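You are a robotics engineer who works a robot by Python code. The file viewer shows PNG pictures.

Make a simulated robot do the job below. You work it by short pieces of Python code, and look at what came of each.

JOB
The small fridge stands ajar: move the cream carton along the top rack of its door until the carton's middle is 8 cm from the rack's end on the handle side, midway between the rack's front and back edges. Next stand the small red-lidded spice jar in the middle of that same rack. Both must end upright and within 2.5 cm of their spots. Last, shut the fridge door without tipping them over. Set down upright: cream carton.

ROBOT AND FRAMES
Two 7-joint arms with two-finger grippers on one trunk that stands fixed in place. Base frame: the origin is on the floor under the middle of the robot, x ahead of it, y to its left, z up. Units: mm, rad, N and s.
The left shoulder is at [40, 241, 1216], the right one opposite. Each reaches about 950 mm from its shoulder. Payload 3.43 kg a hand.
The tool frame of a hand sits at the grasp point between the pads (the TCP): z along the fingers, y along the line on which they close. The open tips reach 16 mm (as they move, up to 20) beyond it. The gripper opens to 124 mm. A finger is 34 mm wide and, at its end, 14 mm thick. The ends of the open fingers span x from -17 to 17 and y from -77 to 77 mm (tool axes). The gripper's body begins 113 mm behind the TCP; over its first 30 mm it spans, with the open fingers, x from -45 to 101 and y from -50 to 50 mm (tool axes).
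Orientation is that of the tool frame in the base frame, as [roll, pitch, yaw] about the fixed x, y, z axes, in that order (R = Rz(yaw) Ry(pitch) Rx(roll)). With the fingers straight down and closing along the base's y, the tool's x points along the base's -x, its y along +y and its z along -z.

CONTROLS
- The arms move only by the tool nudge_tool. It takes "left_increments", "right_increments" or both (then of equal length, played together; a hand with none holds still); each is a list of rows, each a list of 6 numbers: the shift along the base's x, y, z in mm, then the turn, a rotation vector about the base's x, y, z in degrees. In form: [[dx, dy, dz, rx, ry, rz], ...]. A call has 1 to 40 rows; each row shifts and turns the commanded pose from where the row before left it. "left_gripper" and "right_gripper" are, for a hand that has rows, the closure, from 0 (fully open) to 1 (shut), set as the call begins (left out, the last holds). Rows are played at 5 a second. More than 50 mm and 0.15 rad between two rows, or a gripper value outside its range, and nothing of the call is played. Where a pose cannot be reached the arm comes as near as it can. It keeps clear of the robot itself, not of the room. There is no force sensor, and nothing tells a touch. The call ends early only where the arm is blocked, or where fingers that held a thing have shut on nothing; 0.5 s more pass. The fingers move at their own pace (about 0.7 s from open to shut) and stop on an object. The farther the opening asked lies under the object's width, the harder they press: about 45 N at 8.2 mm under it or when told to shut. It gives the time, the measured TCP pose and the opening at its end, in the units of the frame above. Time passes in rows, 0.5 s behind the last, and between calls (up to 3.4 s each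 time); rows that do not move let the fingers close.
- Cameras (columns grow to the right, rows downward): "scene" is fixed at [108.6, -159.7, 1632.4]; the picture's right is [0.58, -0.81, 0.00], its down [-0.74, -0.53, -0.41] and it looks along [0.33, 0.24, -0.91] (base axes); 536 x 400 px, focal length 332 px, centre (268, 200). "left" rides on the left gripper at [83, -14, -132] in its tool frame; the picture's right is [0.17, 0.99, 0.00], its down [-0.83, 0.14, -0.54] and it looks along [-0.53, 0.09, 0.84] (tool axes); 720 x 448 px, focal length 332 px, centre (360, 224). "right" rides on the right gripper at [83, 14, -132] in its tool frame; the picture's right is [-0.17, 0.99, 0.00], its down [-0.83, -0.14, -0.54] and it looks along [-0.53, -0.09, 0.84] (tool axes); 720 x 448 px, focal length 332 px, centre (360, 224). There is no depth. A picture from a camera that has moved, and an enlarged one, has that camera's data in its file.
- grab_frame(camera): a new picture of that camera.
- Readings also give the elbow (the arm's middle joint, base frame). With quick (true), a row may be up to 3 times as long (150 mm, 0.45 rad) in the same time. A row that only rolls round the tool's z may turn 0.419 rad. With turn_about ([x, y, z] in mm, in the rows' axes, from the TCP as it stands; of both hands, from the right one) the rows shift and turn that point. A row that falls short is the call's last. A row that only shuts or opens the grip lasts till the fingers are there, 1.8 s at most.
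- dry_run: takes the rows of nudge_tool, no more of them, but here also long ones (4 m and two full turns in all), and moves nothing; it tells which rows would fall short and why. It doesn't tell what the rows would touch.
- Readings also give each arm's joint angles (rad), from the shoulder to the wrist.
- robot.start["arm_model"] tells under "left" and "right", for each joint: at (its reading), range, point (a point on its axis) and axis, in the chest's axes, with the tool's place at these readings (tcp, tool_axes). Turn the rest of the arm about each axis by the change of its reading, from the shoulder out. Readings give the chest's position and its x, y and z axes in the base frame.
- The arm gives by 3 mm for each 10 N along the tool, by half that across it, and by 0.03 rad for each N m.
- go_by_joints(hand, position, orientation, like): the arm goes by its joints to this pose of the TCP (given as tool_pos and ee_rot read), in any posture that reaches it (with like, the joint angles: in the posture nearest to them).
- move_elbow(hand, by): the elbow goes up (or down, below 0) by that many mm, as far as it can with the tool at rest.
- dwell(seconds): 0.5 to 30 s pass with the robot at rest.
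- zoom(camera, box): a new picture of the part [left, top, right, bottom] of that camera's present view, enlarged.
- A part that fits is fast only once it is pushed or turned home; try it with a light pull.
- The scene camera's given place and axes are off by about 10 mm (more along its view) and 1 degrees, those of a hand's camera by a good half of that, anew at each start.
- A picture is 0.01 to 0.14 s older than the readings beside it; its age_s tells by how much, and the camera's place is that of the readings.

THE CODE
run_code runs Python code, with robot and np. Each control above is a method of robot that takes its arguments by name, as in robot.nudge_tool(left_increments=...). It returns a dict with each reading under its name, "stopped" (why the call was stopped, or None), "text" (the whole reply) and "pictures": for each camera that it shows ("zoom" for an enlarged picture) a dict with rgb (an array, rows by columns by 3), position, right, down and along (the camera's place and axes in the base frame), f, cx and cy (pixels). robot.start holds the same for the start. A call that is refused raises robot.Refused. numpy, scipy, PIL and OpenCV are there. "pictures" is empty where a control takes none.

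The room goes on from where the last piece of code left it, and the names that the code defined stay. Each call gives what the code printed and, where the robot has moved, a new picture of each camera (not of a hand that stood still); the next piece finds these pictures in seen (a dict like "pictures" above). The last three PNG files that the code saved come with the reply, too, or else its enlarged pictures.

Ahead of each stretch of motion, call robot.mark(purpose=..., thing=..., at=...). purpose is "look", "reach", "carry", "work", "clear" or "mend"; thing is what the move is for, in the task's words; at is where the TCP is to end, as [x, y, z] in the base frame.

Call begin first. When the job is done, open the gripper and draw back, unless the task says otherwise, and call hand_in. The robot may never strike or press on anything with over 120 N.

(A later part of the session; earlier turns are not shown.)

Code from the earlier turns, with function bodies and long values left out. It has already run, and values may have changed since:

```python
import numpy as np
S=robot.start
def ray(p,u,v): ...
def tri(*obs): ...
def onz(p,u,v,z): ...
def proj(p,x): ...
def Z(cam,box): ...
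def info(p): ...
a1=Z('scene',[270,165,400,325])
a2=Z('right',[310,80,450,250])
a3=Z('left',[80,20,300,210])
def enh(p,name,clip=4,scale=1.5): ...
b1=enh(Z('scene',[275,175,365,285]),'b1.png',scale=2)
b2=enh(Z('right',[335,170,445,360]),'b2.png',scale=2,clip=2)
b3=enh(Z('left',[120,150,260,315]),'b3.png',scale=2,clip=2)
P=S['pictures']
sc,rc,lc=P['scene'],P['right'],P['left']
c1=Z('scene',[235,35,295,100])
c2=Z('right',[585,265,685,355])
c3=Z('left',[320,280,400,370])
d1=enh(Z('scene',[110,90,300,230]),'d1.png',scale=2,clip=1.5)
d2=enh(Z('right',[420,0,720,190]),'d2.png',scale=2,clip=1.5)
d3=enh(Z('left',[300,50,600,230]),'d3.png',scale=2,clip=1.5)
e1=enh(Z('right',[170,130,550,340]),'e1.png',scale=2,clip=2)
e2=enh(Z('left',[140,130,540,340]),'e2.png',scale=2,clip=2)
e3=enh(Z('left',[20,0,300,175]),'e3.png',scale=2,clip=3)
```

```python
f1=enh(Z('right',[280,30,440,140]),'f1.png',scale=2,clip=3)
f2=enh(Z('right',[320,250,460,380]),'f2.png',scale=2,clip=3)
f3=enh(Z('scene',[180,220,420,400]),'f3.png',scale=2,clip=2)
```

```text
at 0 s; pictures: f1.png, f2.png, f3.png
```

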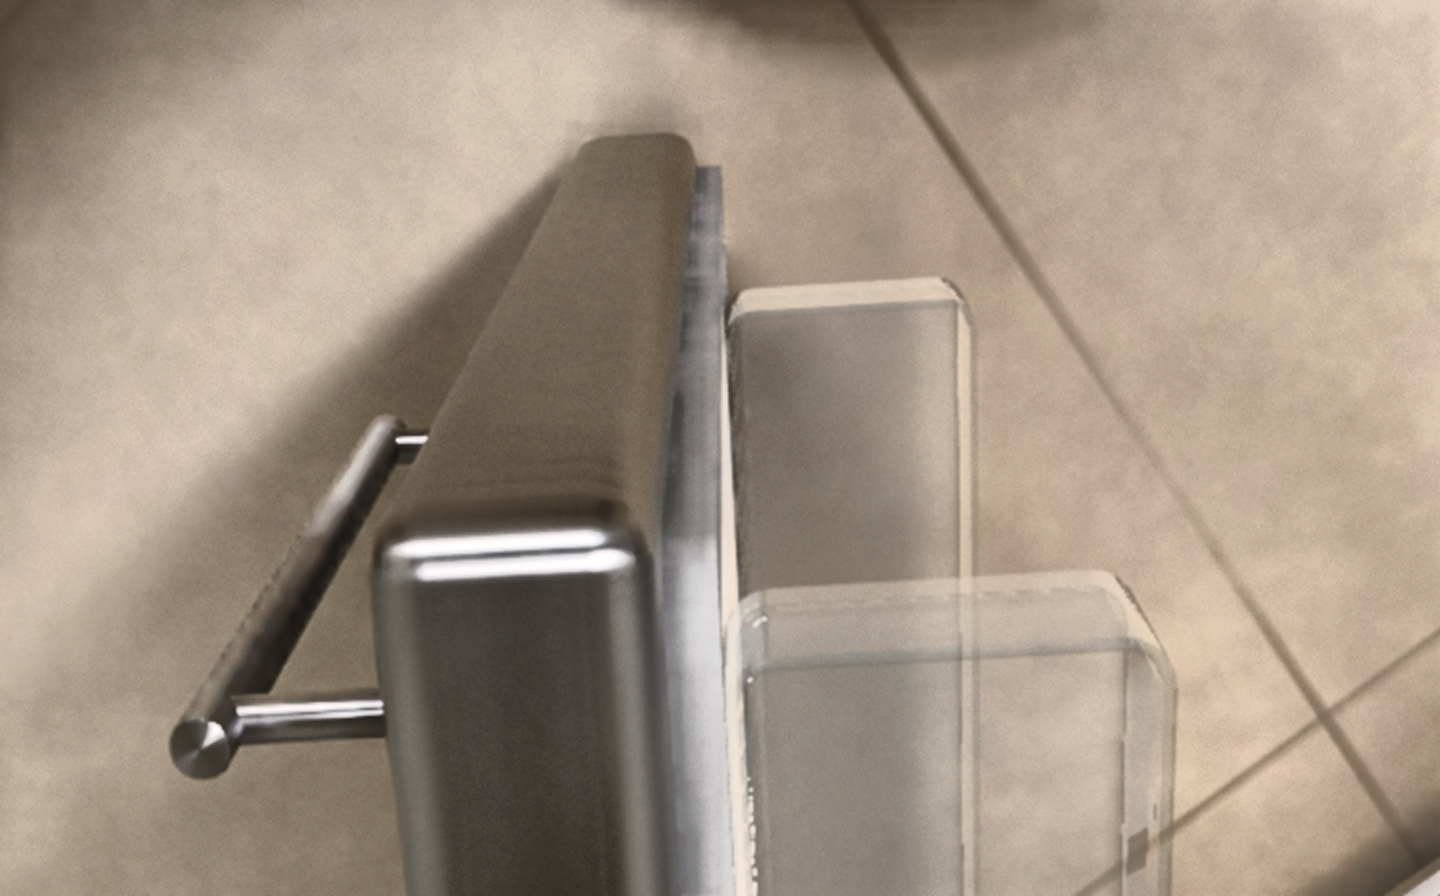

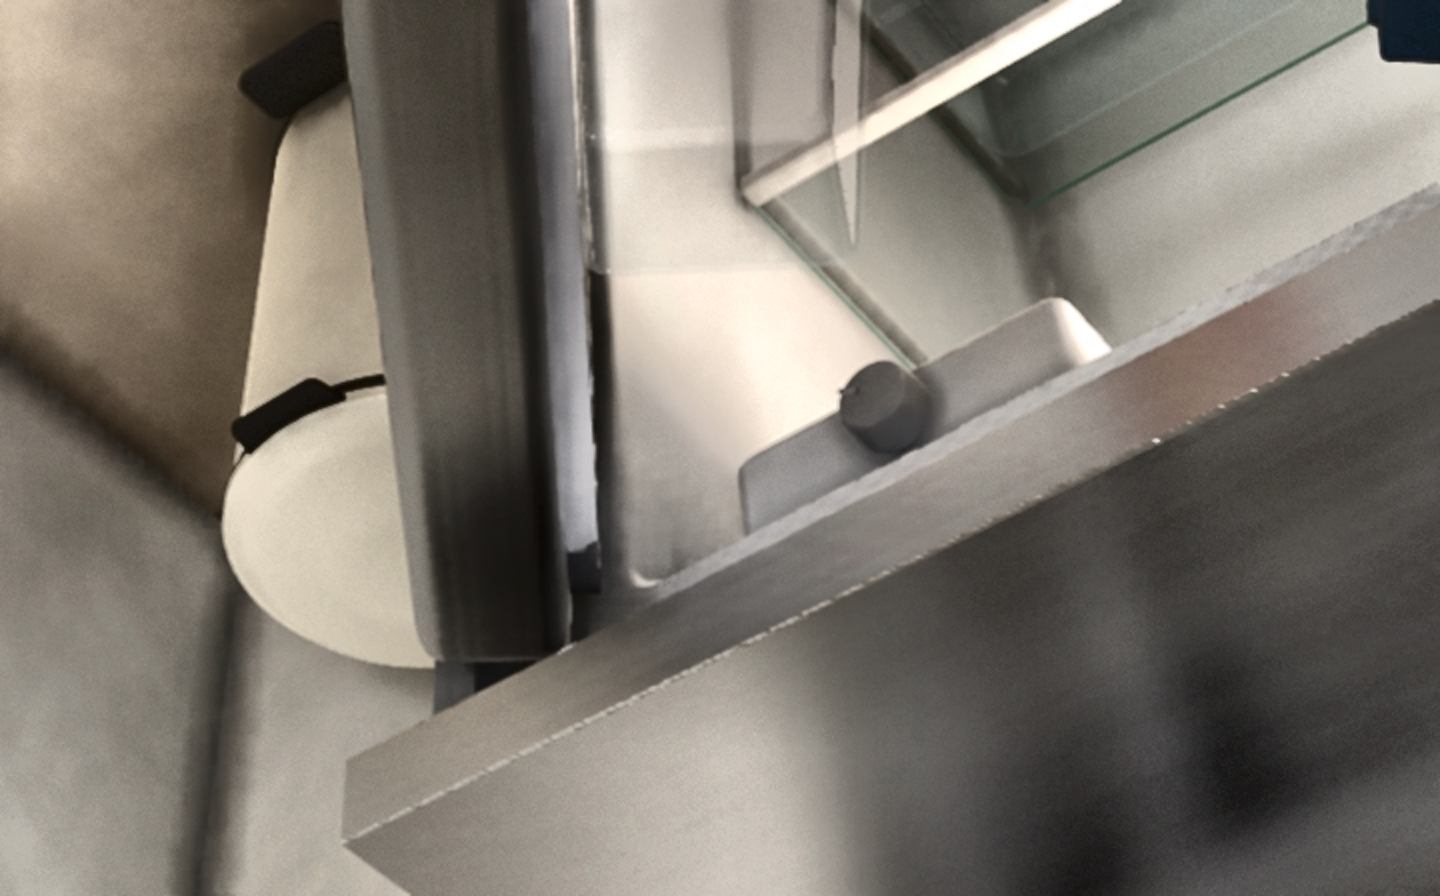

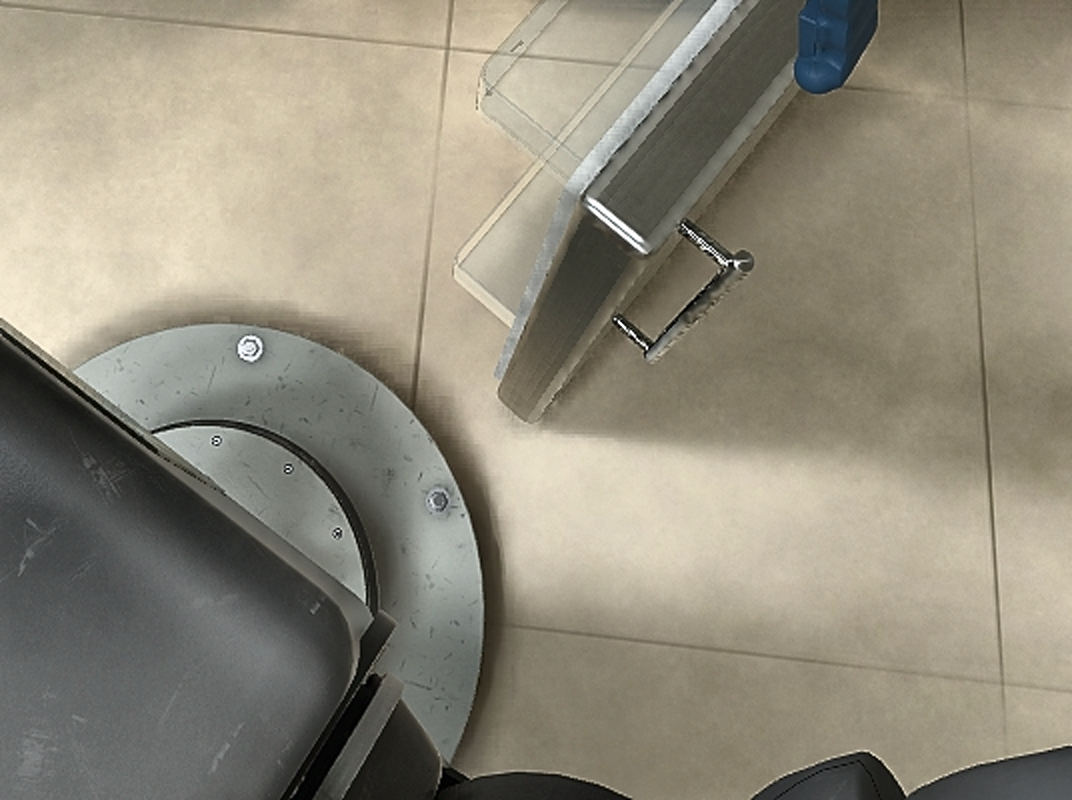

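```python
from scipy.optimize import least_squares
from scipy.spatial.transform import Rotation as Rot
for p in (sc,a1,b1,c1,d1,f3): p['cam']='scene'
for p in (rc,a2,b2,c2,d2,e1,f1,f2): p['cam']='right'
for p in (lc,a3,b3,c3,d3,e2,e3): p['cam']='left'
CAMS=['scene','right','left']
CORR={c:np.zeros(6) for c in CAMS}
def fix(p,corr=None):
    c=(corr or CORR)[p['cam']]
    M=np.array([p['right'],p['down'],p['along']],float).T
    U,_,Vt=np.linalg.svd(M);M=U@Vt
    M2=M@Rot.from_rotvec(np.radians(c[3:])).as_matrix()
    return dict(position=np.array(p['position'])+M@c[:3],right=M2[:,0],down=M2[:,1],along=M2[:,2],f=p['f'],cx=p['cx'],cy=p['cy'],rgb=p['rgb'])
def pr(p,x):
    r=np.array(x,float)-p['position'];w=r@p['along']
    return np.array([p['cx']+p['f']*(r@p['right'])/w,p['cy']+p['f']*(r@p['down'])/w])
OBS={
'flA':[(d1,324,738),(d2,821,23),(d3,885,64)],
'flB':[(d1,962,790),(d2,93,555),(d3,139,334),(f1,1324,716),(f3,448,48)],
'h4r':[(d1,582,550),(d2,692,443),(d3,574,373)],
'h3r':[(d1,559,481),(d2,798,485),(d3,607,427)],
'h2r':[(d1,520,364),(d2,993,560),(d3,667,527)],
'h1r':[(d1,470,217),(d2,1276,674),(d3,751,673)],
'h4l':[(d1,316,527),(d2,1077,192),(d3,930,251)],
'h3l':[(d1,273,457),(d2,1239,207),(d3,1005,296)],
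'h2l':[(d1,201,338),(d3,1143,377)],
'h1l':[(d1,109,191),(d3,1345,495)],
'cbf':[(b1,601,228),(b2,760,87),(b3,854,39)],
'cbd':[(b1,694,295),(b2,653,93),(b3,716,7)],
'ctd':[(b1,753,182),(b2,663,214),(b3,558,126)],
'ctf':[(b1,646,106),(b2,788,211)],
'cap':[(b1,745,85),(b2,729,285)],
'htop':[(b1,731,753),(f1,200,748),(e3,98,117)],
'jt':[(c1,261,114),(c2,468,341),(c3,360,365)],
'jb':[(c1,264,290),(c2,243,103),(c3,357,113)],
'shelf':[(b2,742,512),(b3,912,595)],
'frin':[(d1,882,677),(d2,254,601),(d3,264,428)],
}
def toolR(r,h): return Rot.from_euler('xyz',r[h+'_ee_rot']).as_matrix()
FING=[(e1,S,'right',0,-1,205,492),(e1,S,'right',1,-1,277,651),(e1,S,'right',0,1,1206,356),(e1,S,'right',1,1,1198,535),
      (e2,S,'left',0,-1,196,371),(e2,S,'left',1,-1,215,557),(e2,S,'left',0,1,1247,512),(e2,S,'left',1,1,1171,674)]
def cons(X):
    r=[X['flA'][2]/1,X['flB'][2]/1]
    for s in 'rl':
        for i in '234': r+=list((X['h'+i+s]-X['h1'+s])[:2]/1.0)
    for i in '1234': r.append((X['h'+i+'r']-X['h'+i+'l'])[2]/0.5)
    r+=list((X['jt']-X['jb'])[:2]/1.5)+list((X['ctd']-X['cbd'])[:2]/1.5)+list((X['ctf']-X['cbf'])[:2]/1.5)
    r+=[(X['cbf']-X['cbd'])[2],(X['ctf']-X['ctd'])[2]]
    return r
def BA(extra=lambda X:[],verbose=True):
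    names=list(OBS)
    x0=np.concatenate([CORR[c] for c in CAMS]+[[12,62,-8,6,62,-35]]+[tri(*[(fix(p),u,v) for p,u,v in OBS[n]])[0] for n in names])
    def un(x): return {c:x[6*i:6*i+6] for i,c in enumerate(CAMS)},x[18:24].reshape(2,3),{n:x[24+3*i:27+3*i] for i,n in enumerate(names)}
    def res(x):
        C,F,X=un(x);r=[];cache={}
        def fx(p):
            if id(p) not in cache: cache[id(p)]=fix(p,C)
            return cache[id(p)]
        r+=list(C['scene']/[7,7,14,.7,.7,.7])+list(C['right']/[4,4,7,.45,.45,.45])+list(C['left']/[4,4,7,.45,.45,.45])
        for n in names:
            for p,u,v in OBS[n]: r+=list((pr(fx(p),X[n])-[u,v])/p['f']/0.0015)
        for p,rd,h,k,s,u,v in FING:
            w=np.array(rd[h+'_tool_pos'])+toolR(rd,h)@(F[k]*[1,s,1])
            r+=list((pr(fx(p),w)-[u,v])/p['f']/0.008)
        r+=list((F[:,1]-62)/1.0)
        return np.array(r+cons(X)+extra(X))
    s=least_squares(res,x0,loss='soft_l1',f_scale=2)
    C,F,X=un(s.x);cov=np.linalg.inv(s.jac.T@s.jac);_,_,SD=un(np.sqrt(np.diag(cov)))
    for c in CAMS: CORR[c]=C[c].copy();print(c,np.round(C[c],2))
    print('F',np.round(F,1),'cost',s.cost)
    if verbose:
        for n in names: print(n,np.round(X[n],1),np.round(SD[n],1),[round(float(np.linalg.norm(pr(fix(p),X[n])-[u,v])/p['f']*1000),1) for p,u,v in OBS[n]])
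    return X
X=BA()
for h in('left','right'):
    print(toolR(S,h).T@(np.array(P[h]['position'])-S[h+'_tool_pos']))
```

```text
scene [-0.11 -5.98  2.24  0.97 -0.09  0.96]
right [ 2.35  0.93 -4.95  0.36 -0.21 -0.25]
left [ 2.69 -2.67  5.1   0.71  0.52  0.25]
F [[  4.5  61.9  -9.5]
 [-22.5  61.9  -9.6]] cost 15.308719116636619
flA [334.  664.1   0. ] [5.1 5.  1. ] [0.6, 0.5, 0.5]
flB [623.9 137.5   0. ] [4.8 4.  1. ] [4.4, 0.7, 0.6, 0.5, 0.7]
h4r [497.6 399.6 410.5] [4.2 2.7 5.7] [0.8, 0.6, 0.5]
h3r [497.4 399.6 514.2] [4.1 2.6 5.2] [0.4, 0.2, 0.2]
h2r [497.2 399.7 659.3] [4.1 2.6 4.8] [1.2, 0.9, 0.3]
h1r [497.5 399.5 804.9] [4.  2.5 4.3] [1.2, 0.5, 0.4]
h4l [401.6 575.6 410.5] [4.3 3.3 5.7] [0.5, 0.9, 0.9]
h3l [401.7 575.7 514.2] [4.3 3.3 5.2] [0.9, 0.8, 0.4]
h2l [401.4 575.8 659.3] [4.2 3.2 4.8] [0.2, 0.3]
h1l [401.3 575.8 804.9] [4.2 3.2 4.4] [1.3, 0.6]
cbf [577.6 -62.3 655. ] [4.1 2.  4.7] [1.0, 0.6, 0.4]
cbd [ 572.5 -113.1  655.1] [4.1 2.1 4.7] [0.5, 0.5, 0.7]
ctd [ 571.4 -113.5  772.6] [4.  1.9 4.5] [0.5, 1.2, 0.7]
ctf [577.5 -62.  772.6] [4.1 1.9 4.6] [0.2, 0.3]
cap [600.  -90.5 787.4] [11.3  1.9 17.2] [0.8, 0.6]
htop [ 357.3 -212.2  818.3] [3.8 1.7 4.5] [0.6, 0.5, 0.1]
jt [ 685.8  261.5 1014.4] [4.1 1.7 4.5] [0.6, 0.6, 0.1]
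jb [686.2 261.3 914.5] [4.1 1.8 4.7] [0.5, 0.6, 0.2]
shelf [ 968.8 -102.2  515. ] [7.6 3.7 8.1] [0.3, 0.3]
frin [654.9 246.1  87.1] [ 6.2  4.6 12.9] [1.7, 0.7, 1.0]
[  81.90662334  -11.36167575 -131.98207218]
[  84.85727705   15.74214226 -132.75950998]
at 0 s; pictures: none, as the robot has not moved
```

```python
T=lambda *o: tri(*[(fix(p),u,v) for p,u,v in o])
OZ=lambda p,u,v,z: onz(fix(p),u,v,z)
print('carton top',[OZ(b2,u,v,772.6) for u,v in [(663,214),(788,211),(787,319),(667,324)]], OZ(b1,700,39,772.6))
print('far front',T((b1,700,39),(b2,787,319)))
print('rack top near front',T((f1,1178,636),(e3,1032,352),(b1,293,447)))
print('rack top near door',T((f1,728,667),(e3,704,258)))
print('rack bot near front',T((f1,1130,568),(e3,1100,332),(b1,285,505)))
print('rack bot near door',T((f1,735,591),(e3,808,243)))
for z in (700,710,720):
    print(z,'near end top',OZ(f1,800,662,z),OZ(f1,1100,641,z),OZ(e3,800,286,z),OZ(e3,950,330,z),OZ(b1,350,500,z))
    print(z,'front top',OZ(f1,1176,800,z),OZ(f2,868,100,z),OZ(e3,1028,450,z),OZ(e3,1011,750,z))
    print(z,'back top',OZ(e3,706,350,z),OZ(e3,717,700,z))
    print(z,'far end top',OZ(f2,620,272,z),OZ(f2,780,268,z),OZ(b3,800,633,z))
print('far end bot',OZ(f2,650,150,652),OZ(f2,650,137,655),OZ(b3,850,531,655))
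print('door top corner in',T((f1,640,560),(e3,390,72),(b1,470,655)))
print('door top corner out',T((f1,385,565),(e3,185,10),(b1,578,738)))
print('counter corner',T((f2,343,841),(lc,67,333)), OZ(f2,343,841,914))
print('counter edge',OZ(f2,1157,441,914),OZ(e2,550,572,914),OZ(d3,1400,660,914),OZ(d1,300,77,914),OZ(d1,900,124,914))
for z in (850,860,870):
    print(z,'door far',OZ(f2,425,655,z),OZ(f2,570,655,z),'near',OZ(f1,375,570,z),OZ(f1,655,560,z),'outer edge',OZ(e3,200,190,z),OZ(e3,311,890,z),OZ(b3,258,860,z))
```

```text
carton top [array([ 570.6, -113.3,  772.6]), array([577.6, -61.8, 772.6]), array([631.9, -67.4, 772.6]), array([ 626. , -119.2,  772.6])] [616.  -64.9 772.6]
far front (array([555.9, -74. , 878.1]), [2.4, 2.4])
rack top near front (array([391.5, -17.5, 724. ]), [0.5, 1.2, 1.6])
rack top near door (array([ 380.5, -115.4,  725.1]), [0.6, 0.6])
rack bot near front (array([392.4, -18.4, 650.2]), [0.8, 0.5, 0.6])
rack bot near door (array([ 379.9, -113.6,  658.3]), [0.1, 0.1])
700 near end top [ 388.7 -100.2  700. ] [395.3 -32.3 700. ] [387.1 -98.6 700. ] [392.4 -51.6 700. ] [394.9 -45.  700. ]
700 front top [434.2 -18.1 700. ] [765.2 -54.4 700. ] [426.1 -28.2 700. ] [534.9 -39.7 700. ]
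700 back top [ 412.  -131.5  700. ] [ 533.3 -144.9  700. ]
700 far end top [ 832.3 -152.5  700. ] [840.  -93.4 700. ] [840.4 -84.3 700. ]
710 near end top [ 386.3 -100.   710. ] [392.8 -33.3 710. ] [385.5 -94.  710. ] [390.6 -47.7 710. ] [391.8 -46.2 710. ]
710 front top [431.1 -19.3 710. ] [756.9 -54.9 710. ] [423.8 -24.7 710. ] [530.8 -36.  710. ]
710 back top [ 409.9 -126.3  710. ] [ 529.3 -139.5  710. ]
710 far end top [ 822.9 -151.5  710. ] [830.4 -93.4 710. ] [831.4 -79.9 710. ]
720 near end top [383.9 -99.9 720. ] [390.3 -34.2 720. ] [383.8 -89.3 720. ] [388.8 -43.8 720. ] [388.8 -47.4 720. ]
720 front top [428.  -20.4 720. ] [748.5 -55.5 720. ] [421.5 -21.1 720. ] [526.8 -32.3 720. ]
720 back top [ 407.8 -121.1  720. ] [ 525.2 -134.1  720. ]
720 far end top [ 813.5 -150.5  720. ] [820.9 -93.3 720. ] [822.4 -75.5 720. ]
far end bot [ 816.3 -136.7  652. ] [ 807.3 -135.6  655. ] [816.5 -77.5 655. ]
door top corner in (array([ 332.2, -123.4,  840. ]), [1.2, 0.6, 1.8])
door top corner out (array([ 327.1, -167. ,  840.8]), [0.3, 0.6, 0.3])
counter corner (array([ 849.2, -247.4,  911.1]), [0.7, 0.7]) [ 846.2 -246.5  914. ]
counter edge [712.6  -2.1 914. ] [632.  145.8 914. ] [418.2 534.7 914. ] [465.7 450.9 914. ] [608.7 190.2 914. ]
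850 door far [ 846.6 -223.8  850. ] [ 854.2 -177.5  850. ] near [ 325.6 -167.5  850. ] [ 331.8 -120.   850. ] outer edge [ 364.6 -167.9  850. ] [ 551.6 -190.1  850. ] [ 844.9 -218.5  850. ]
860 door far [ 834.  -221.1  860. ] [ 841.4 -175.7  860. ] near [ 323.7 -165.9  860. ] [ 329.9 -119.4  860. ] outer edge [ 362.8 -160.3  860. ] [ 545.9 -182.1  860. ] [ 833.  -209.8  860. ]
870 door far [ 821.3 -218.3  870. ] [ 828.6 -173.9  870. ] near [ 321.9 -164.3  870. ] [ 327.9 -118.8  870. ] outer edge [ 361.1 -152.7  870. ] [ 540.2 -174.   870. ] [ 821.  -201.2  870. ]
at 0 s; pictures: none, as the robot has not moved
```

```python
last=S
def Rtool(xaz,lean=0):
    # tool x toward azimuth xaz; hand body leans toward that azimuth by lean
    a=np.radians(xaz);l=np.radians(lean);h=np.array([np.cos(a),np.sin(a),0]);up=np.array([0,0,1.])
    z=-(up*np.cos(l)+h*np.sin(l));x=h*np.cos(l)-up*np.sin(l)
    return np.array([x,np.cross(z,x),z]).T
from math import comb
def path(p0,R0,ctrl,R1=None,vmax=40,wmax=7.5,nmin=3,rot_span=(0,1),rv=None):
    pts=np.array([p0]+list(ctrl),float);k=len(pts)-1
    tt=np.linspace(0,1,400);B=sum(comb(k,i)*((1-tt)**(k-i)*tt**i)[:,None]*pts[i] for i in range(k+1))
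    L=np.r_[0,np.cumsum(np.linalg.norm(np.diff(B,axis=0),axis=1))]+tt*1e-6
    if rv is None: rv=np.zeros(3) if R1 is None else Rot.from_matrix(R1@R0.T).as_rotvec()
    for n in range(nmin,80):
        t=(np.arange(n)+.5)/n;w=np.minimum(1,np.minimum(t,1-t)/.25);w=np.sin(w*np.pi/2)
        s=np.r_[0,np.cumsum(w)]/w.sum()
        Q=np.array([np.interp(s*L[-1],L,B[:,j]) for j in range(3)]).T
        sr=np.clip((s-rot_span[0])/(rot_span[1]-rot_span[0]),0,1)
        rows=np.c_[np.diff(Q,axis=0),np.degrees(np.outer(np.diff(sr),rv))]
        if np.linalg.norm(rows[:,:3],axis=1).max()<=vmax and np.linalg.norm(rows[:,3:],axis=1).max()<=wmax: break
    return np.round(rows,3).tolist()
def pose(h,r=None):
    r=r or last
    return np.array(r[h+'_tool_pos']),toolR(r,h)
ang=np.radians(-6.2);U=np.array([np.cos(ang),np.sin(ang),0]);N=np.array([-np.sin(ang),np.cos(ang),0]);O=np.array([386,-67,0.])
p,R=pose('right');Rc=Rtool(83.8)
r1=path(p,R,[[520,-95,1150],[601.5,-90.3,1020],[601.5,-90.3,850]],Rc,rot_span=(0,.8))
r2=path([601.5,-90.3,850],Rc,[[601.5,-90.3,752]])
r3=path([601.5,-90.3,752],Rc,[[467,-76,752]])
print(len(r1));d=robot.dry_run(right_increments=r1+r2+r3);print(d)
p,R=pose('left')
for az,lean in [(105,12),(120,15),(90,10),(135,10)]:
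    Rj=Rtool(az,lean);rv=np.degrees(Rot.from_matrix(Rj@R.T).as_rotvec())
    rows=[list(np.array([686,261,1070])-p)+list(rv),[0,0,-70,0,0,0],[0,0,50,0,0,0],[-84,-351,0,0,0,0],[0,0,-310,0,0,0]]
    print(az,lean,robot.dry_run(left_increments=rows)['text'])
```

```text
20
{'stopped': None, 'text': 'every row is in reach', 'every row is in reach': '', 'pictures': {}}
105 12 left hand would fall short: row 1, 2, 3, 4, 5 (row 1: joint 7 at its end (1 is at the shoulder); short by 267.0 mm and 1.012 rad; another posture of the arm reaches the last pose)
120 15 left hand would fall short: row 1, 2, 3, 4, 5 (row 1: joint 7 at its end (1 is at the shoulder); short by 241.0 mm and 0.768 rad; another posture of the arm reaches the last pose)
90 10 left hand would fall short: row 1, 2, 3, 4, 5 (row 1: joint 7 at its end (1 is at the shoulder); short by 281.0 mm and 1.274 rad; another posture of the arm reaches the last pose)
135 10 left hand would fall short: row 1, 2, 3, 4, 5 (row 1: joint 7 at its end (1 is at the shoulder); short by 226.0 mm and 0.524 rad; another posture of the arm reaches the last pose)
at 0 s; pictures: scene
```

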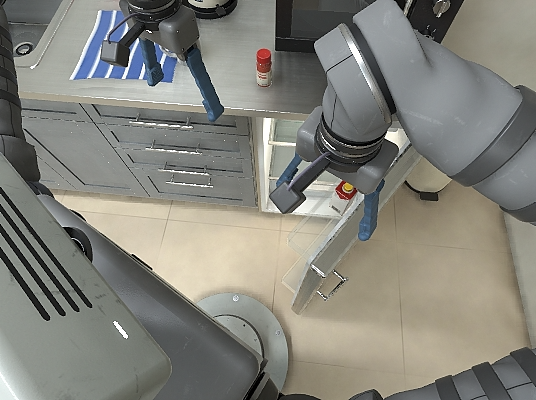

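```python
print('mw corner',T((c1,331,96),(c2,304,335)), T((c1,331,13),(c2,392,444),(c3,436,412)))
print('mw bottom',OZ(c1,331,96,925),OZ(c2,304,335,925),OZ(c3,200,408,925),OZ(c1,520,111,925))
print('kettle',OZ(sc,212,18,915),OZ(lc,470,385,920),'mug',OZ(lc,565,310,980))
p,R=pose('left')
for az,lean,az2 in [(300,-25,290),(330,-25,290),(315,-25,285),(315,-30,285),(330,-30,280)]:
    Rj=Rtool(az,lean);rv=np.degrees(Rot.from_matrix(Rj@R.T).as_rotvec())
    rows=[list(np.array([686,261,1070])-p)+list(rv),[0,0,-70,0,0,0],[0,0,50,0,0,0],[-84,-351,0,0,0,az2-az],[0,0,-310,0,0,0]]
    print(az,lean,np.round(rv),robot.dry_run(left_increments=rows)['text'])
g1=Z('scene',[90,0,330,130]);g2=Z('left',[330,270,720,448])
```

```text
mw corner (array([796.9, 299.6, 926.1]), [0.0, 0.0]) (array([808.9, 310.2, 954. ]), [4.6, 8.6, 13.2])
mw bottom [797.9 300.3 925. ] [798.4 300.6 925. ] [837.9 226.5 925. ] [840.8 219.3 925. ]
kettle [814.4 557.6 915. ] [874.1 522.8 920. ] mug [588.1 547.4 980. ]
300 -25 [-26.  15. 118.] every row is in reach
330 -25 [-33.   9. 147.] every row is in reach
315 -25 [-29.  12. 132.] every row is in reach
315 -30 [-35.  15. 131.] every row is in reach
330 -30 [-39.  11. 145.] every row is in reach
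at 0 s; pictures: scene, 034_zoom.png, 035_zoom.png
```

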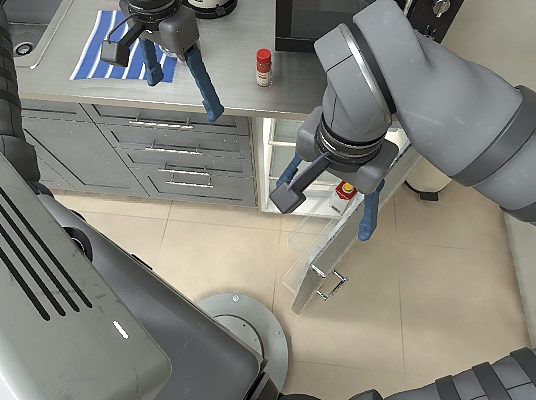

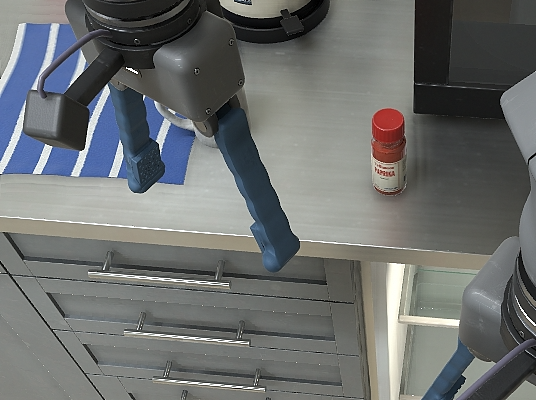

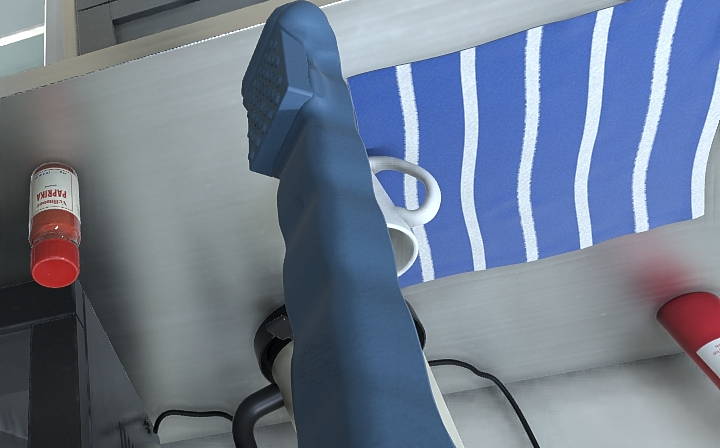

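```python
def go(h,rows,g=None,**kw):
    global last
    a={h+'_increments':rows}
    if g is not None: a[h+'_gripper']=g
    last=robot.nudge_tool(**a,**kw)
    print('stopped',last['stopped'],'t',last['t'],last[h+'_tool_pos'],last[h+'_ee_rot'],last[h+'_opening'],last[h+'_joint angles'],last[h+'_elbow'])
    return last
robot.mark(purpose='reach',thing='cream carton',at=[601.5,-90.3,752])
go('right',r1,0.3)
```

```text
stopped None t 4.5 [602.1, -88.5, 850.1] [-3.139, -0.003, 1.467] 86.9 [1.415, 0.356, -1.663, 1.302, -2.171, 1.663, -1.007] [389.4, -342.9, 1158.0]
at 4 s; pictures: scene, right
```

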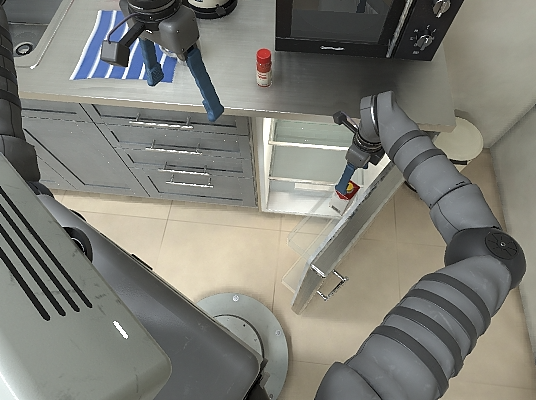

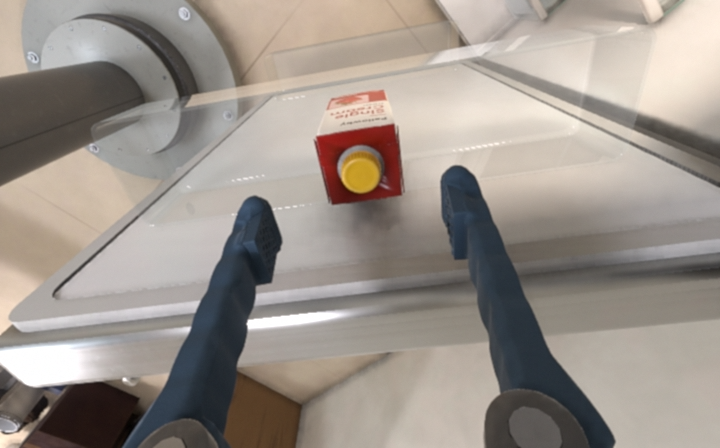

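```python
def ZE(cam,box,name,clip=2):
    q=enh(Z(cam,box),name+'.png',scale=2,clip=clip);q['cam']=cam;return q
h1=ZE('right',[270,75,450,215],'h1',1.2);h2=ZE('right',[0,60,330,400],'h2',3);h3=ZE('right',[420,0,720,200],'h3',3)
```

```text
at 4 s; pictures: h1.png, h2.png, h3.png
```

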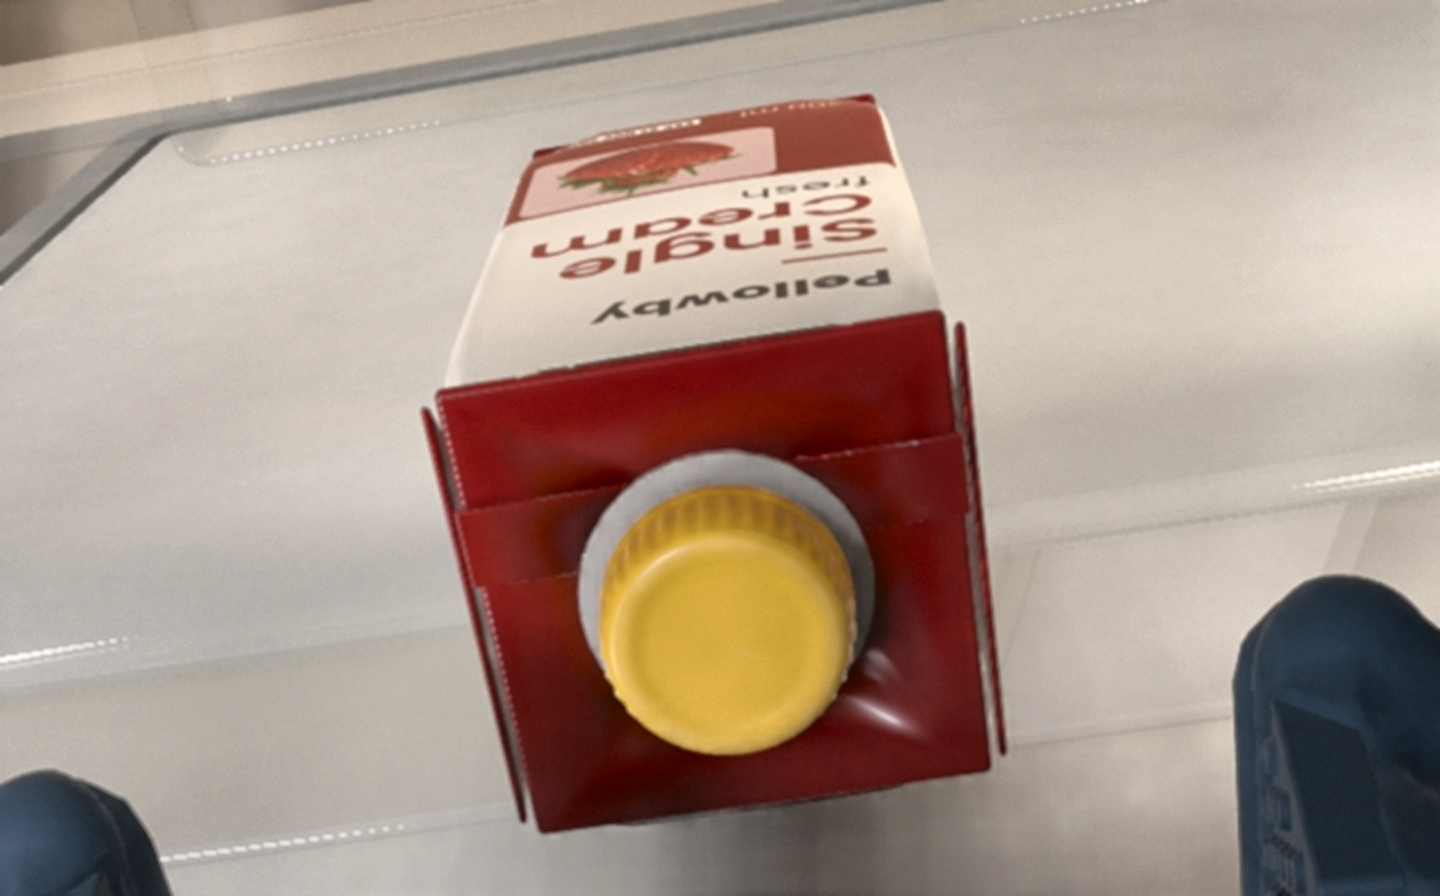

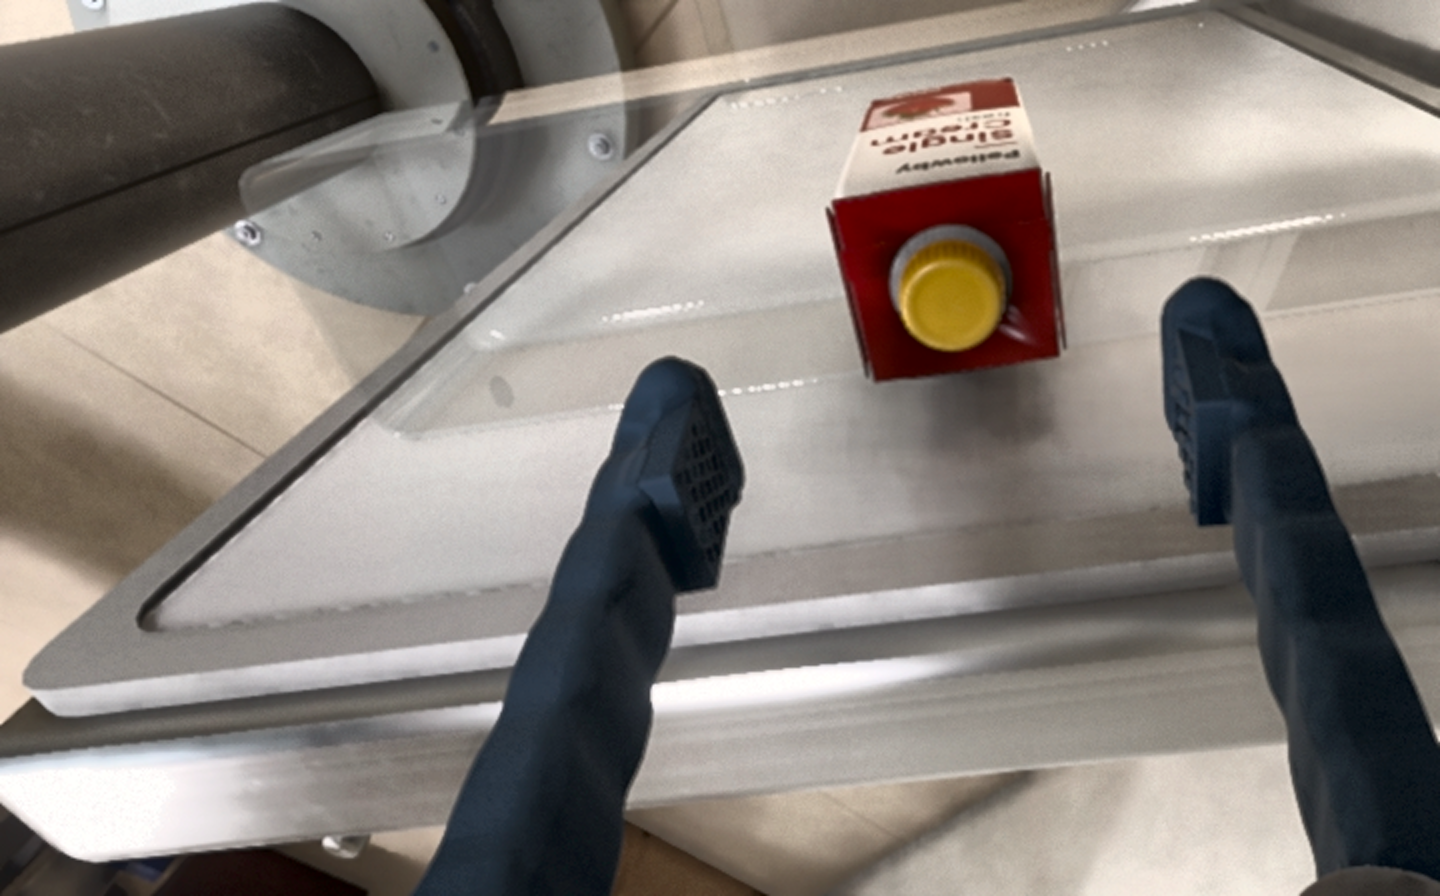

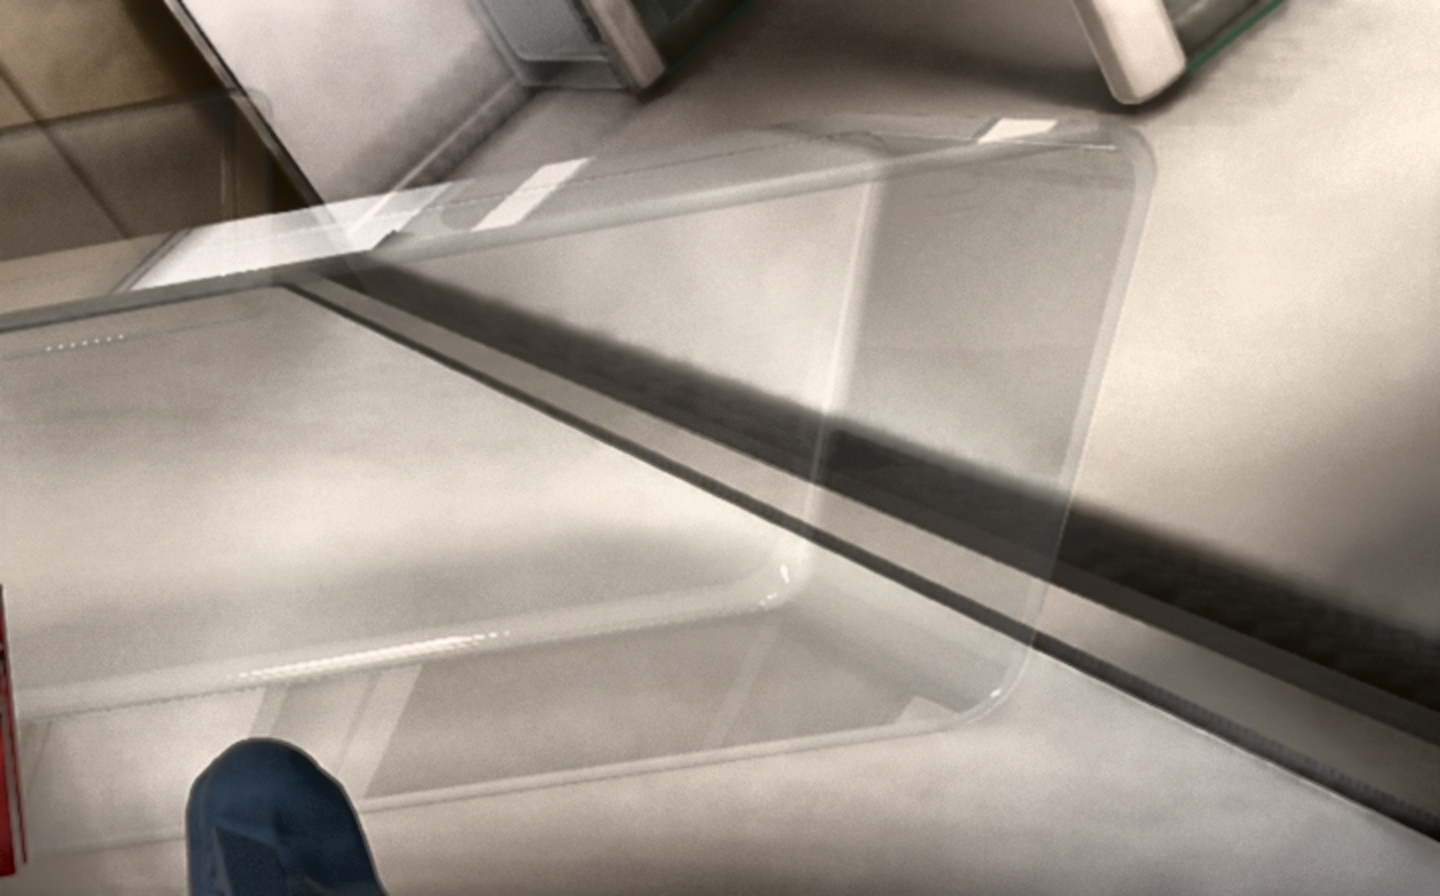

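```python
OBS['cap'].append((h1,727,642));OBS['ctf'].append((h1,436,391));OBS['ctd'].append((h1,537,834));OBS['cbf'].append((h1,533,151))
OBS['ctf2']=[(b2,787,319),(h1,945,309)];OBS['ctd2']=[(b2,667,324),(h1,992,771)]
X=BA(lambda X:[(X['ctf2']-X['ctf'])[2],(X['ctd2']-X['ctd'])[2]])
def ST(x): 
    x=np.array(x);return np.round([(x-O)@U,(x-O)@N,x[2]],1).tolist()
for z in (716,720,724):
    print(z,'near end',[ST(OZ(*o,z)) for o in [(f1,800,662),(f1,1100,641),(e3,800,286),(e3,950,330),(h2,242,205),(h2,372,412)]])
    print(z,'far end',[ST(OZ(*o,z)) for o in [(f2,620,272),(f2,780,268),(b3,800,633),(h3,1148,210),(h3,1040,620)]])
    print(z,'front',[ST(OZ(*o,z)) for o in [(f1,1176,800),(f2,868,100),(e3,1028,450),(e3,1011,750),(h3,700,187),(h2,550,112)]])
    print(z,'back',[ST(OZ(*o,z)) for o in [(e3,706,350),(e3,717,700),(h3,400,808),(h3,900,737),(h2,450,435)]])
print('carton',ST(X['cap']),ST((X['ctf']+X['ctd']+X['ctf2']+X['ctd2'])/4))
```

```text
scene [ 0.14 -6.07  1.84  0.97 -0.09  0.95]
right [ 2.28  1.01 -5.01  0.36 -0.22 -0.24]
left [ 2.7  -2.54  5.04  0.7   0.52  0.24]
F [[  4.5  61.9  -9.7]
 [-22.5  61.9  -9.8]] cost 17.249216993650425
flA [334.3 663.9  -0. ] [3.4 4.4 1. ] [0.6, 0.5, 0.5]
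flB [624.3 137.3   0. ] [2.7 3.  1. ] [4.4, 0.8, 0.5, 0.6, 0.7]
h4r [498.  399.7 410. ] [2.4 2.5 5.3] [0.8, 0.6, 0.5]
h3r [497.8 399.7 513.8] [2.3 2.4 4.9] [0.4, 0.2, 0.2]
h2r [497.5 399.8 658.9] [2.3 2.4 4.5] [1.3, 0.9, 0.3]
h1r [497.9 399.6 804.6] [2.3 2.3 4.1] [1.3, 0.5, 0.4]
h4l [401.9 575.7 410. ] [2.7 3.1 5.2] [0.5, 0.9, 0.9]
h3l [402.  575.8 513.7] [2.7 3.1 4.9] [0.9, 0.9, 0.4]
h2l [401.7 576.  658.9] [2.7 3.1 4.5] [0.2, 0.3]
h1l [401.6 576.  804.7] [2.7 3.1 4.2] [1.3, 0.7]
cbf [578.3 -62.3 654.3] [0.7 1.1 4.1] [1.1, 0.5, 0.3, 0.4]
cbd [ 573.1 -113.4  654.4] [1.  1.2 4.1] [0.5, 0.3, 0.7]
ctd [ 572.  -113.9  772.9] [0.6 1.  3.8] [0.4, 2.0, 0.4, 0.5]
ctf [578.  -62.  772.9] [0.7 1.1 3.9] [0.6, 0.5, 0.3]
cap [601.2 -91.  786.3] [0.6 1.1 4. ] [0.7, 0.7, 0.2]
htop [ 357.6 -212.5  818.2] [1.1 1.1 4. ] [0.6, 0.5, 0.1]
jt [ 686.4  261.6 1014.3] [2.5 1.5 4.4] [0.5, 0.6, 0.2]
jb [686.8 261.4 914.3] [2.5 1.6 4.5] [0.6, 0.6, 0.1]
shelf [ 969.7 -102.5  514.4] [6.1 2.8 7.7] [0.2, 0.2]
frin [655.5 246.   86.5] [ 4.5  3.9 12.5] [1.7, 0.7, 1.1]
ctf2 [630.3 -67.5 773.3] [0.7 1.2 4. ] [1.5, 0.4]
ctd2 [ 624.5 -119.5  773.5] [0.6 1.1 3.9] [1.3, 0.4]
716 near end [[2.6, -33.0, 716.0], [1.8, 33.4, 716.0], [1.3, -24.3, 716.0], [1.5, 21.8, 716.0], [-5.9, 38.0, 716.0], [-3.7, -39.8, 716.0]]
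716 far end [[438.1, -37.1, 716.0], [439.3, 21.0, 716.0], [439.0, 37.2, 716.0], [436.6, 34.6, 716.0], [437.3, -33.5, 716.0]]
716 front [[38.1, 51.3, 716.0], [362.7, 51.0, 716.0], [31.7, 48.0, 716.0], [138.3, 48.3, 716.0], [365.1, 49.4, 716.0], [102.3, 49.2, 716.0]]
716 back [[28.9, -53.5, 716.0], [147.9, -53.7, 716.0], [322.2, -53.5, 716.0], [416.7, -53.4, 716.0], [19.9, -53.6, 716.0]]
720 near end [[1.6, -33.1, 720.0], [0.9, 32.9, 720.0], [0.5, -22.6, 720.0], [0.6, 23.3, 720.0], [-2.5, 38.7, 720.0], [-0.2, -37.9, 720.0]]
720 far end [[434.2, -37.1, 720.0], [435.5, 20.6, 720.0], [435.3, 38.6, 720.0], [433.6, 35.3, 720.0], [434.3, -31.7, 720.0]]
720 front [[36.8, 50.7, 720.0], [359.4, 50.3, 720.0], [30.7, 49.3, 720.0], [136.5, 49.6, 720.0], [363.1, 50.0, 720.0], [104.2, 49.8, 720.0]]
720 back [[27.8, -51.6, 720.0], [146.0, -51.7, 720.0], [320.8, -51.6, 720.0], [414.1, -51.4, 720.0], [23.0, -51.5, 720.0]]
724 near end [[0.6, -33.1, 724.0], [-0.1, 32.5, 724.0], [-0.4, -20.8, 724.0], [-0.3, 24.7, 724.0], [1.1, 39.3, 724.0], [3.2, -36.1, 724.0]]
724 far end [[430.4, -37.1, 724.0], [431.7, 20.1, 724.0], [431.5, 40.0, 724.0], [430.6, 36.1, 724.0], [431.2, -29.9, 724.0]]
724 front [[35.7, 50.1, 724.0], [356.1, 49.8, 724.0], [29.5, 50.6, 724.0], [134.8, 51.0, 724.0], [361.2, 50.5, 724.0], [106.1, 50.4, 724.0]]
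724 back [[26.8, -49.6, 724.0], [144.2, -49.8, 724.0], [319.5, -49.5, 724.0], [411.3, -49.4, 724.0], [26.1, -49.5, 724.0]]
carton [216.5, -0.6, 786.3] [216.5, -0.3, 773.1]
at 4 s; pictures: none, as the robot has not moved
```

```python
p,R=pose('right')
robot.mark(purpose='reach',thing='cream carton',at=[601.1,-90.7,749])
go('right',path(p,R,[[601.1,-90.7,749]],Rc,vmax=25))
go('right',[[0]*6],1-47/124)
```

```text
stopped None t 6.1 [600.4, -91.9, 748.1] [3.14, 0.003, 1.456] 86.9 [1.258, 0.297, -1.689, 1.148, -2.206, 1.499, -0.99] [381.5, -318.6, 1103.8]
stopped None t 6.8 [600.4, -92.0, 748.1] [-3.141, 0.003, 1.456] 55.2 [1.258, 0.297, -1.689, 1.148, -2.206, 1.501, -0.991] [381.5, -318.6, 1103.8]
at 7 s; pictures: scene, right
```

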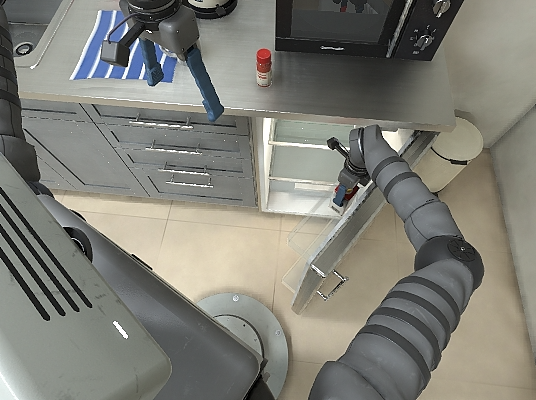

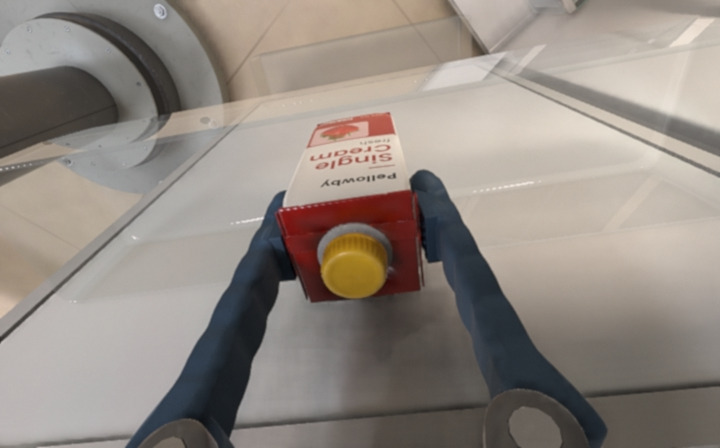

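```python
p,R=pose('right');q=p-134*U+0.3*N
Zv=np.array([0,0,1.])
robot.mark(purpose='carry',thing='cream carton',at=np.round(q,1).tolist())
rows=path(p,R,[p+22*Zv,p+22*Zv,q+22*Zv,q+22*Zv,q],vmax=20)
print(np.array(rows)[:,:3])
go('right',rows)
```

```text
[[ -0.26    0.029   5.837]
 [-10.26    1.138  10.002]
 [-18.493   2.051   3.28 ]
 [-18.771   2.082   1.18 ]
 [-18.807   2.086   0.326]
 [-18.807   2.086  -0.326]
 [-18.771   2.082  -1.18 ]
 [-18.493   2.051  -3.28 ]
 [-10.26    1.138 -10.002]
 [ -0.26    0.029  -5.837]]
stopped None t 9.3 [467.0, -76.5, 750.0] [-3.141, 0.003, 1.456] 55.2 [1.218, 0.461, -1.737, 1.7, -2.396, 1.559, -0.6] [360.3, -376.5, 1092.5]
at 9 s; pictures: scene, right
```

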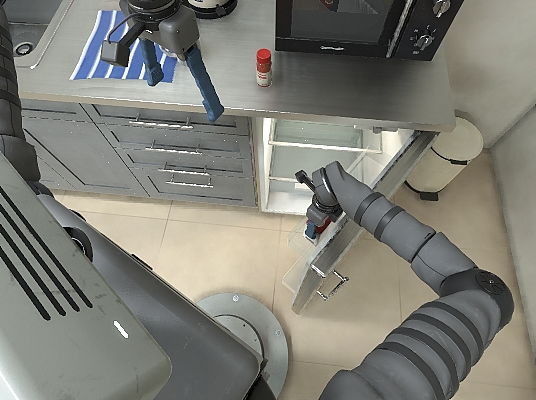

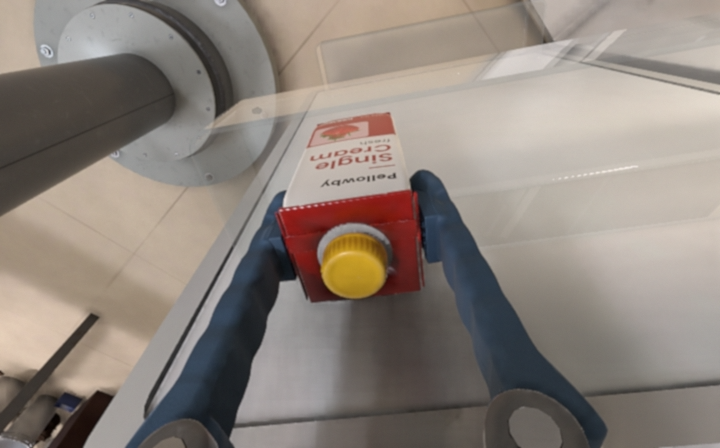

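```python
def W(s,t,z): return O+s*U+t*N+z*Zv
CE=np.array([846.5,-246.5,0]);CN=np.array([-0.877,-0.480,0]);CD=np.array([-0.480,0.877,0])
def boxpts(x,y,z,n=5):
    return np.array(np.meshgrid(np.linspace(*x,n),np.linspace(*y,n),np.linspace(*z,n))).reshape(3,-1).T
def handpts(op):
    f=[]
    for z in np.linspace(18,-113,10):
        yo=np.interp(z,[-113,18],[50,op/2+15]);f+=[[x,s*yo,z] for x in(-17,17) for s in(-1,1)]
    return np.r_[f,boxpts((-45,101),(-50,50),(-160,-113)),boxpts((-50,50),(-70,70),(-290,-143))]
def dbox(Q,lo,hi): return np.linalg.norm(np.maximum(0,np.maximum(np.array(lo)-Q,Q-np.array(hi))),axis=1).min()
def clear(p,R,rows,op,extra=None):
    H=handpts(op) if extra is None else extra;p=np.array(p,float)
    for r in rows:
        p=p+r[:3];R=Rot.from_rotvec(np.radians(r[3:])).as_matrix()@R
        Q=p+H@R.T;D=np.c_[(Q-O)@U,(Q-O)@N,Q[:,2]];C=np.c_[(Q-CE)@CN,(Q-CE)@CD,Q[:,2]]
        print(np.round(p),ST(p)[:2],'door %d handle %d counter %d mw %d rim %d'%(dbox(D,(-55,-107,40),(487,-47,849)),dbox(D,(-21,-156,500),(-4,-107,820)),dbox(C,(-600,0,870),(0,2000,915)),dbox(C,(-600,20,915),(-215,505,1220)),dbox(D,(0,46,650),(432,51,723))))
p,R=pose('right');p=p-2.5*Zv
Rp=Rtool(76,-58);PP=W(85,-165,795)
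rr=path(p,R,[p+150*Zv,p+260*Zv,W(85,-190,980),PP],Rp,vmax=32,rot_span=(.25,1))
clear(p,R,rr,80)
print(robot.dry_run(right_increments=rr)['text'])
```

```text
[467. -77. 753.] [81.6, -0.7] door 17 handle 85 counter 151 mw 366 rim 31
[467. -77. 770.] [81.6, -0.7] door 28 handle 94 counter 151 mw 366 rim 41
[467. -77. 794.] [81.6, -1.1] door 28 handle 94 counter 152 mw 366 rim 61
[467. -78. 824.] [81.6, -2.4] door 27 handle 93 counter 154 mw 367 rim 88
[467. -82. 855.] [81.6, -5.8] door 23 handle 91 counter 163 mw 369 rim 119
[466. -88. 885.] [81.8, -12.7] door 24 handle 97 counter 189 mw 380 rim 150
[ 465. -101.  914.] [82.0, -25.1] door 44 handle 105 counter 208 mw 394 rim 182
[ 463. -121.  937.] [82.4, -45.8] door 65 handle 112 counter 219 mw 413 rim 211
[ 460. -150.  947.] [82.9, -74.6] door 74 handle 111 counter 236 mw 438 rim 233
[ 458. -180.  942.] [83.5, -104.9] door 68 handle 102 counter 252 mw 463 rim 243
[ 455. -206.  925.] [84.1, -130.5] door 55 handle 86 counter 265 mw 480 rim 244
[ 454. -224.  900.] [84.5, -149.2] door 46 handle 64 counter 275 mw 491 rim 239
[ 453. -236.  871.] [84.7, -160.9] door 31 handle 42 counter 282 mw 499 rim 229
[ 452. -241.  842.] [84.9, -166.3] door 28 handle 34 counter 286 mw 505 rim 217
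[ 452. -242.  817.] [85.0, -166.9] door 28 handle 35 counter 290 mw 510 rim 205
[ 453. -241.  801.] [85.0, -165.7] door 27 handle 35 counter 293 mw 512 rim 198
[ 453. -240.  795.] [85.0, -165.0] door 26 handle 35 counter 293 mw 513 rim 195
every row is in reach
at 9 s; pictures: scene
```

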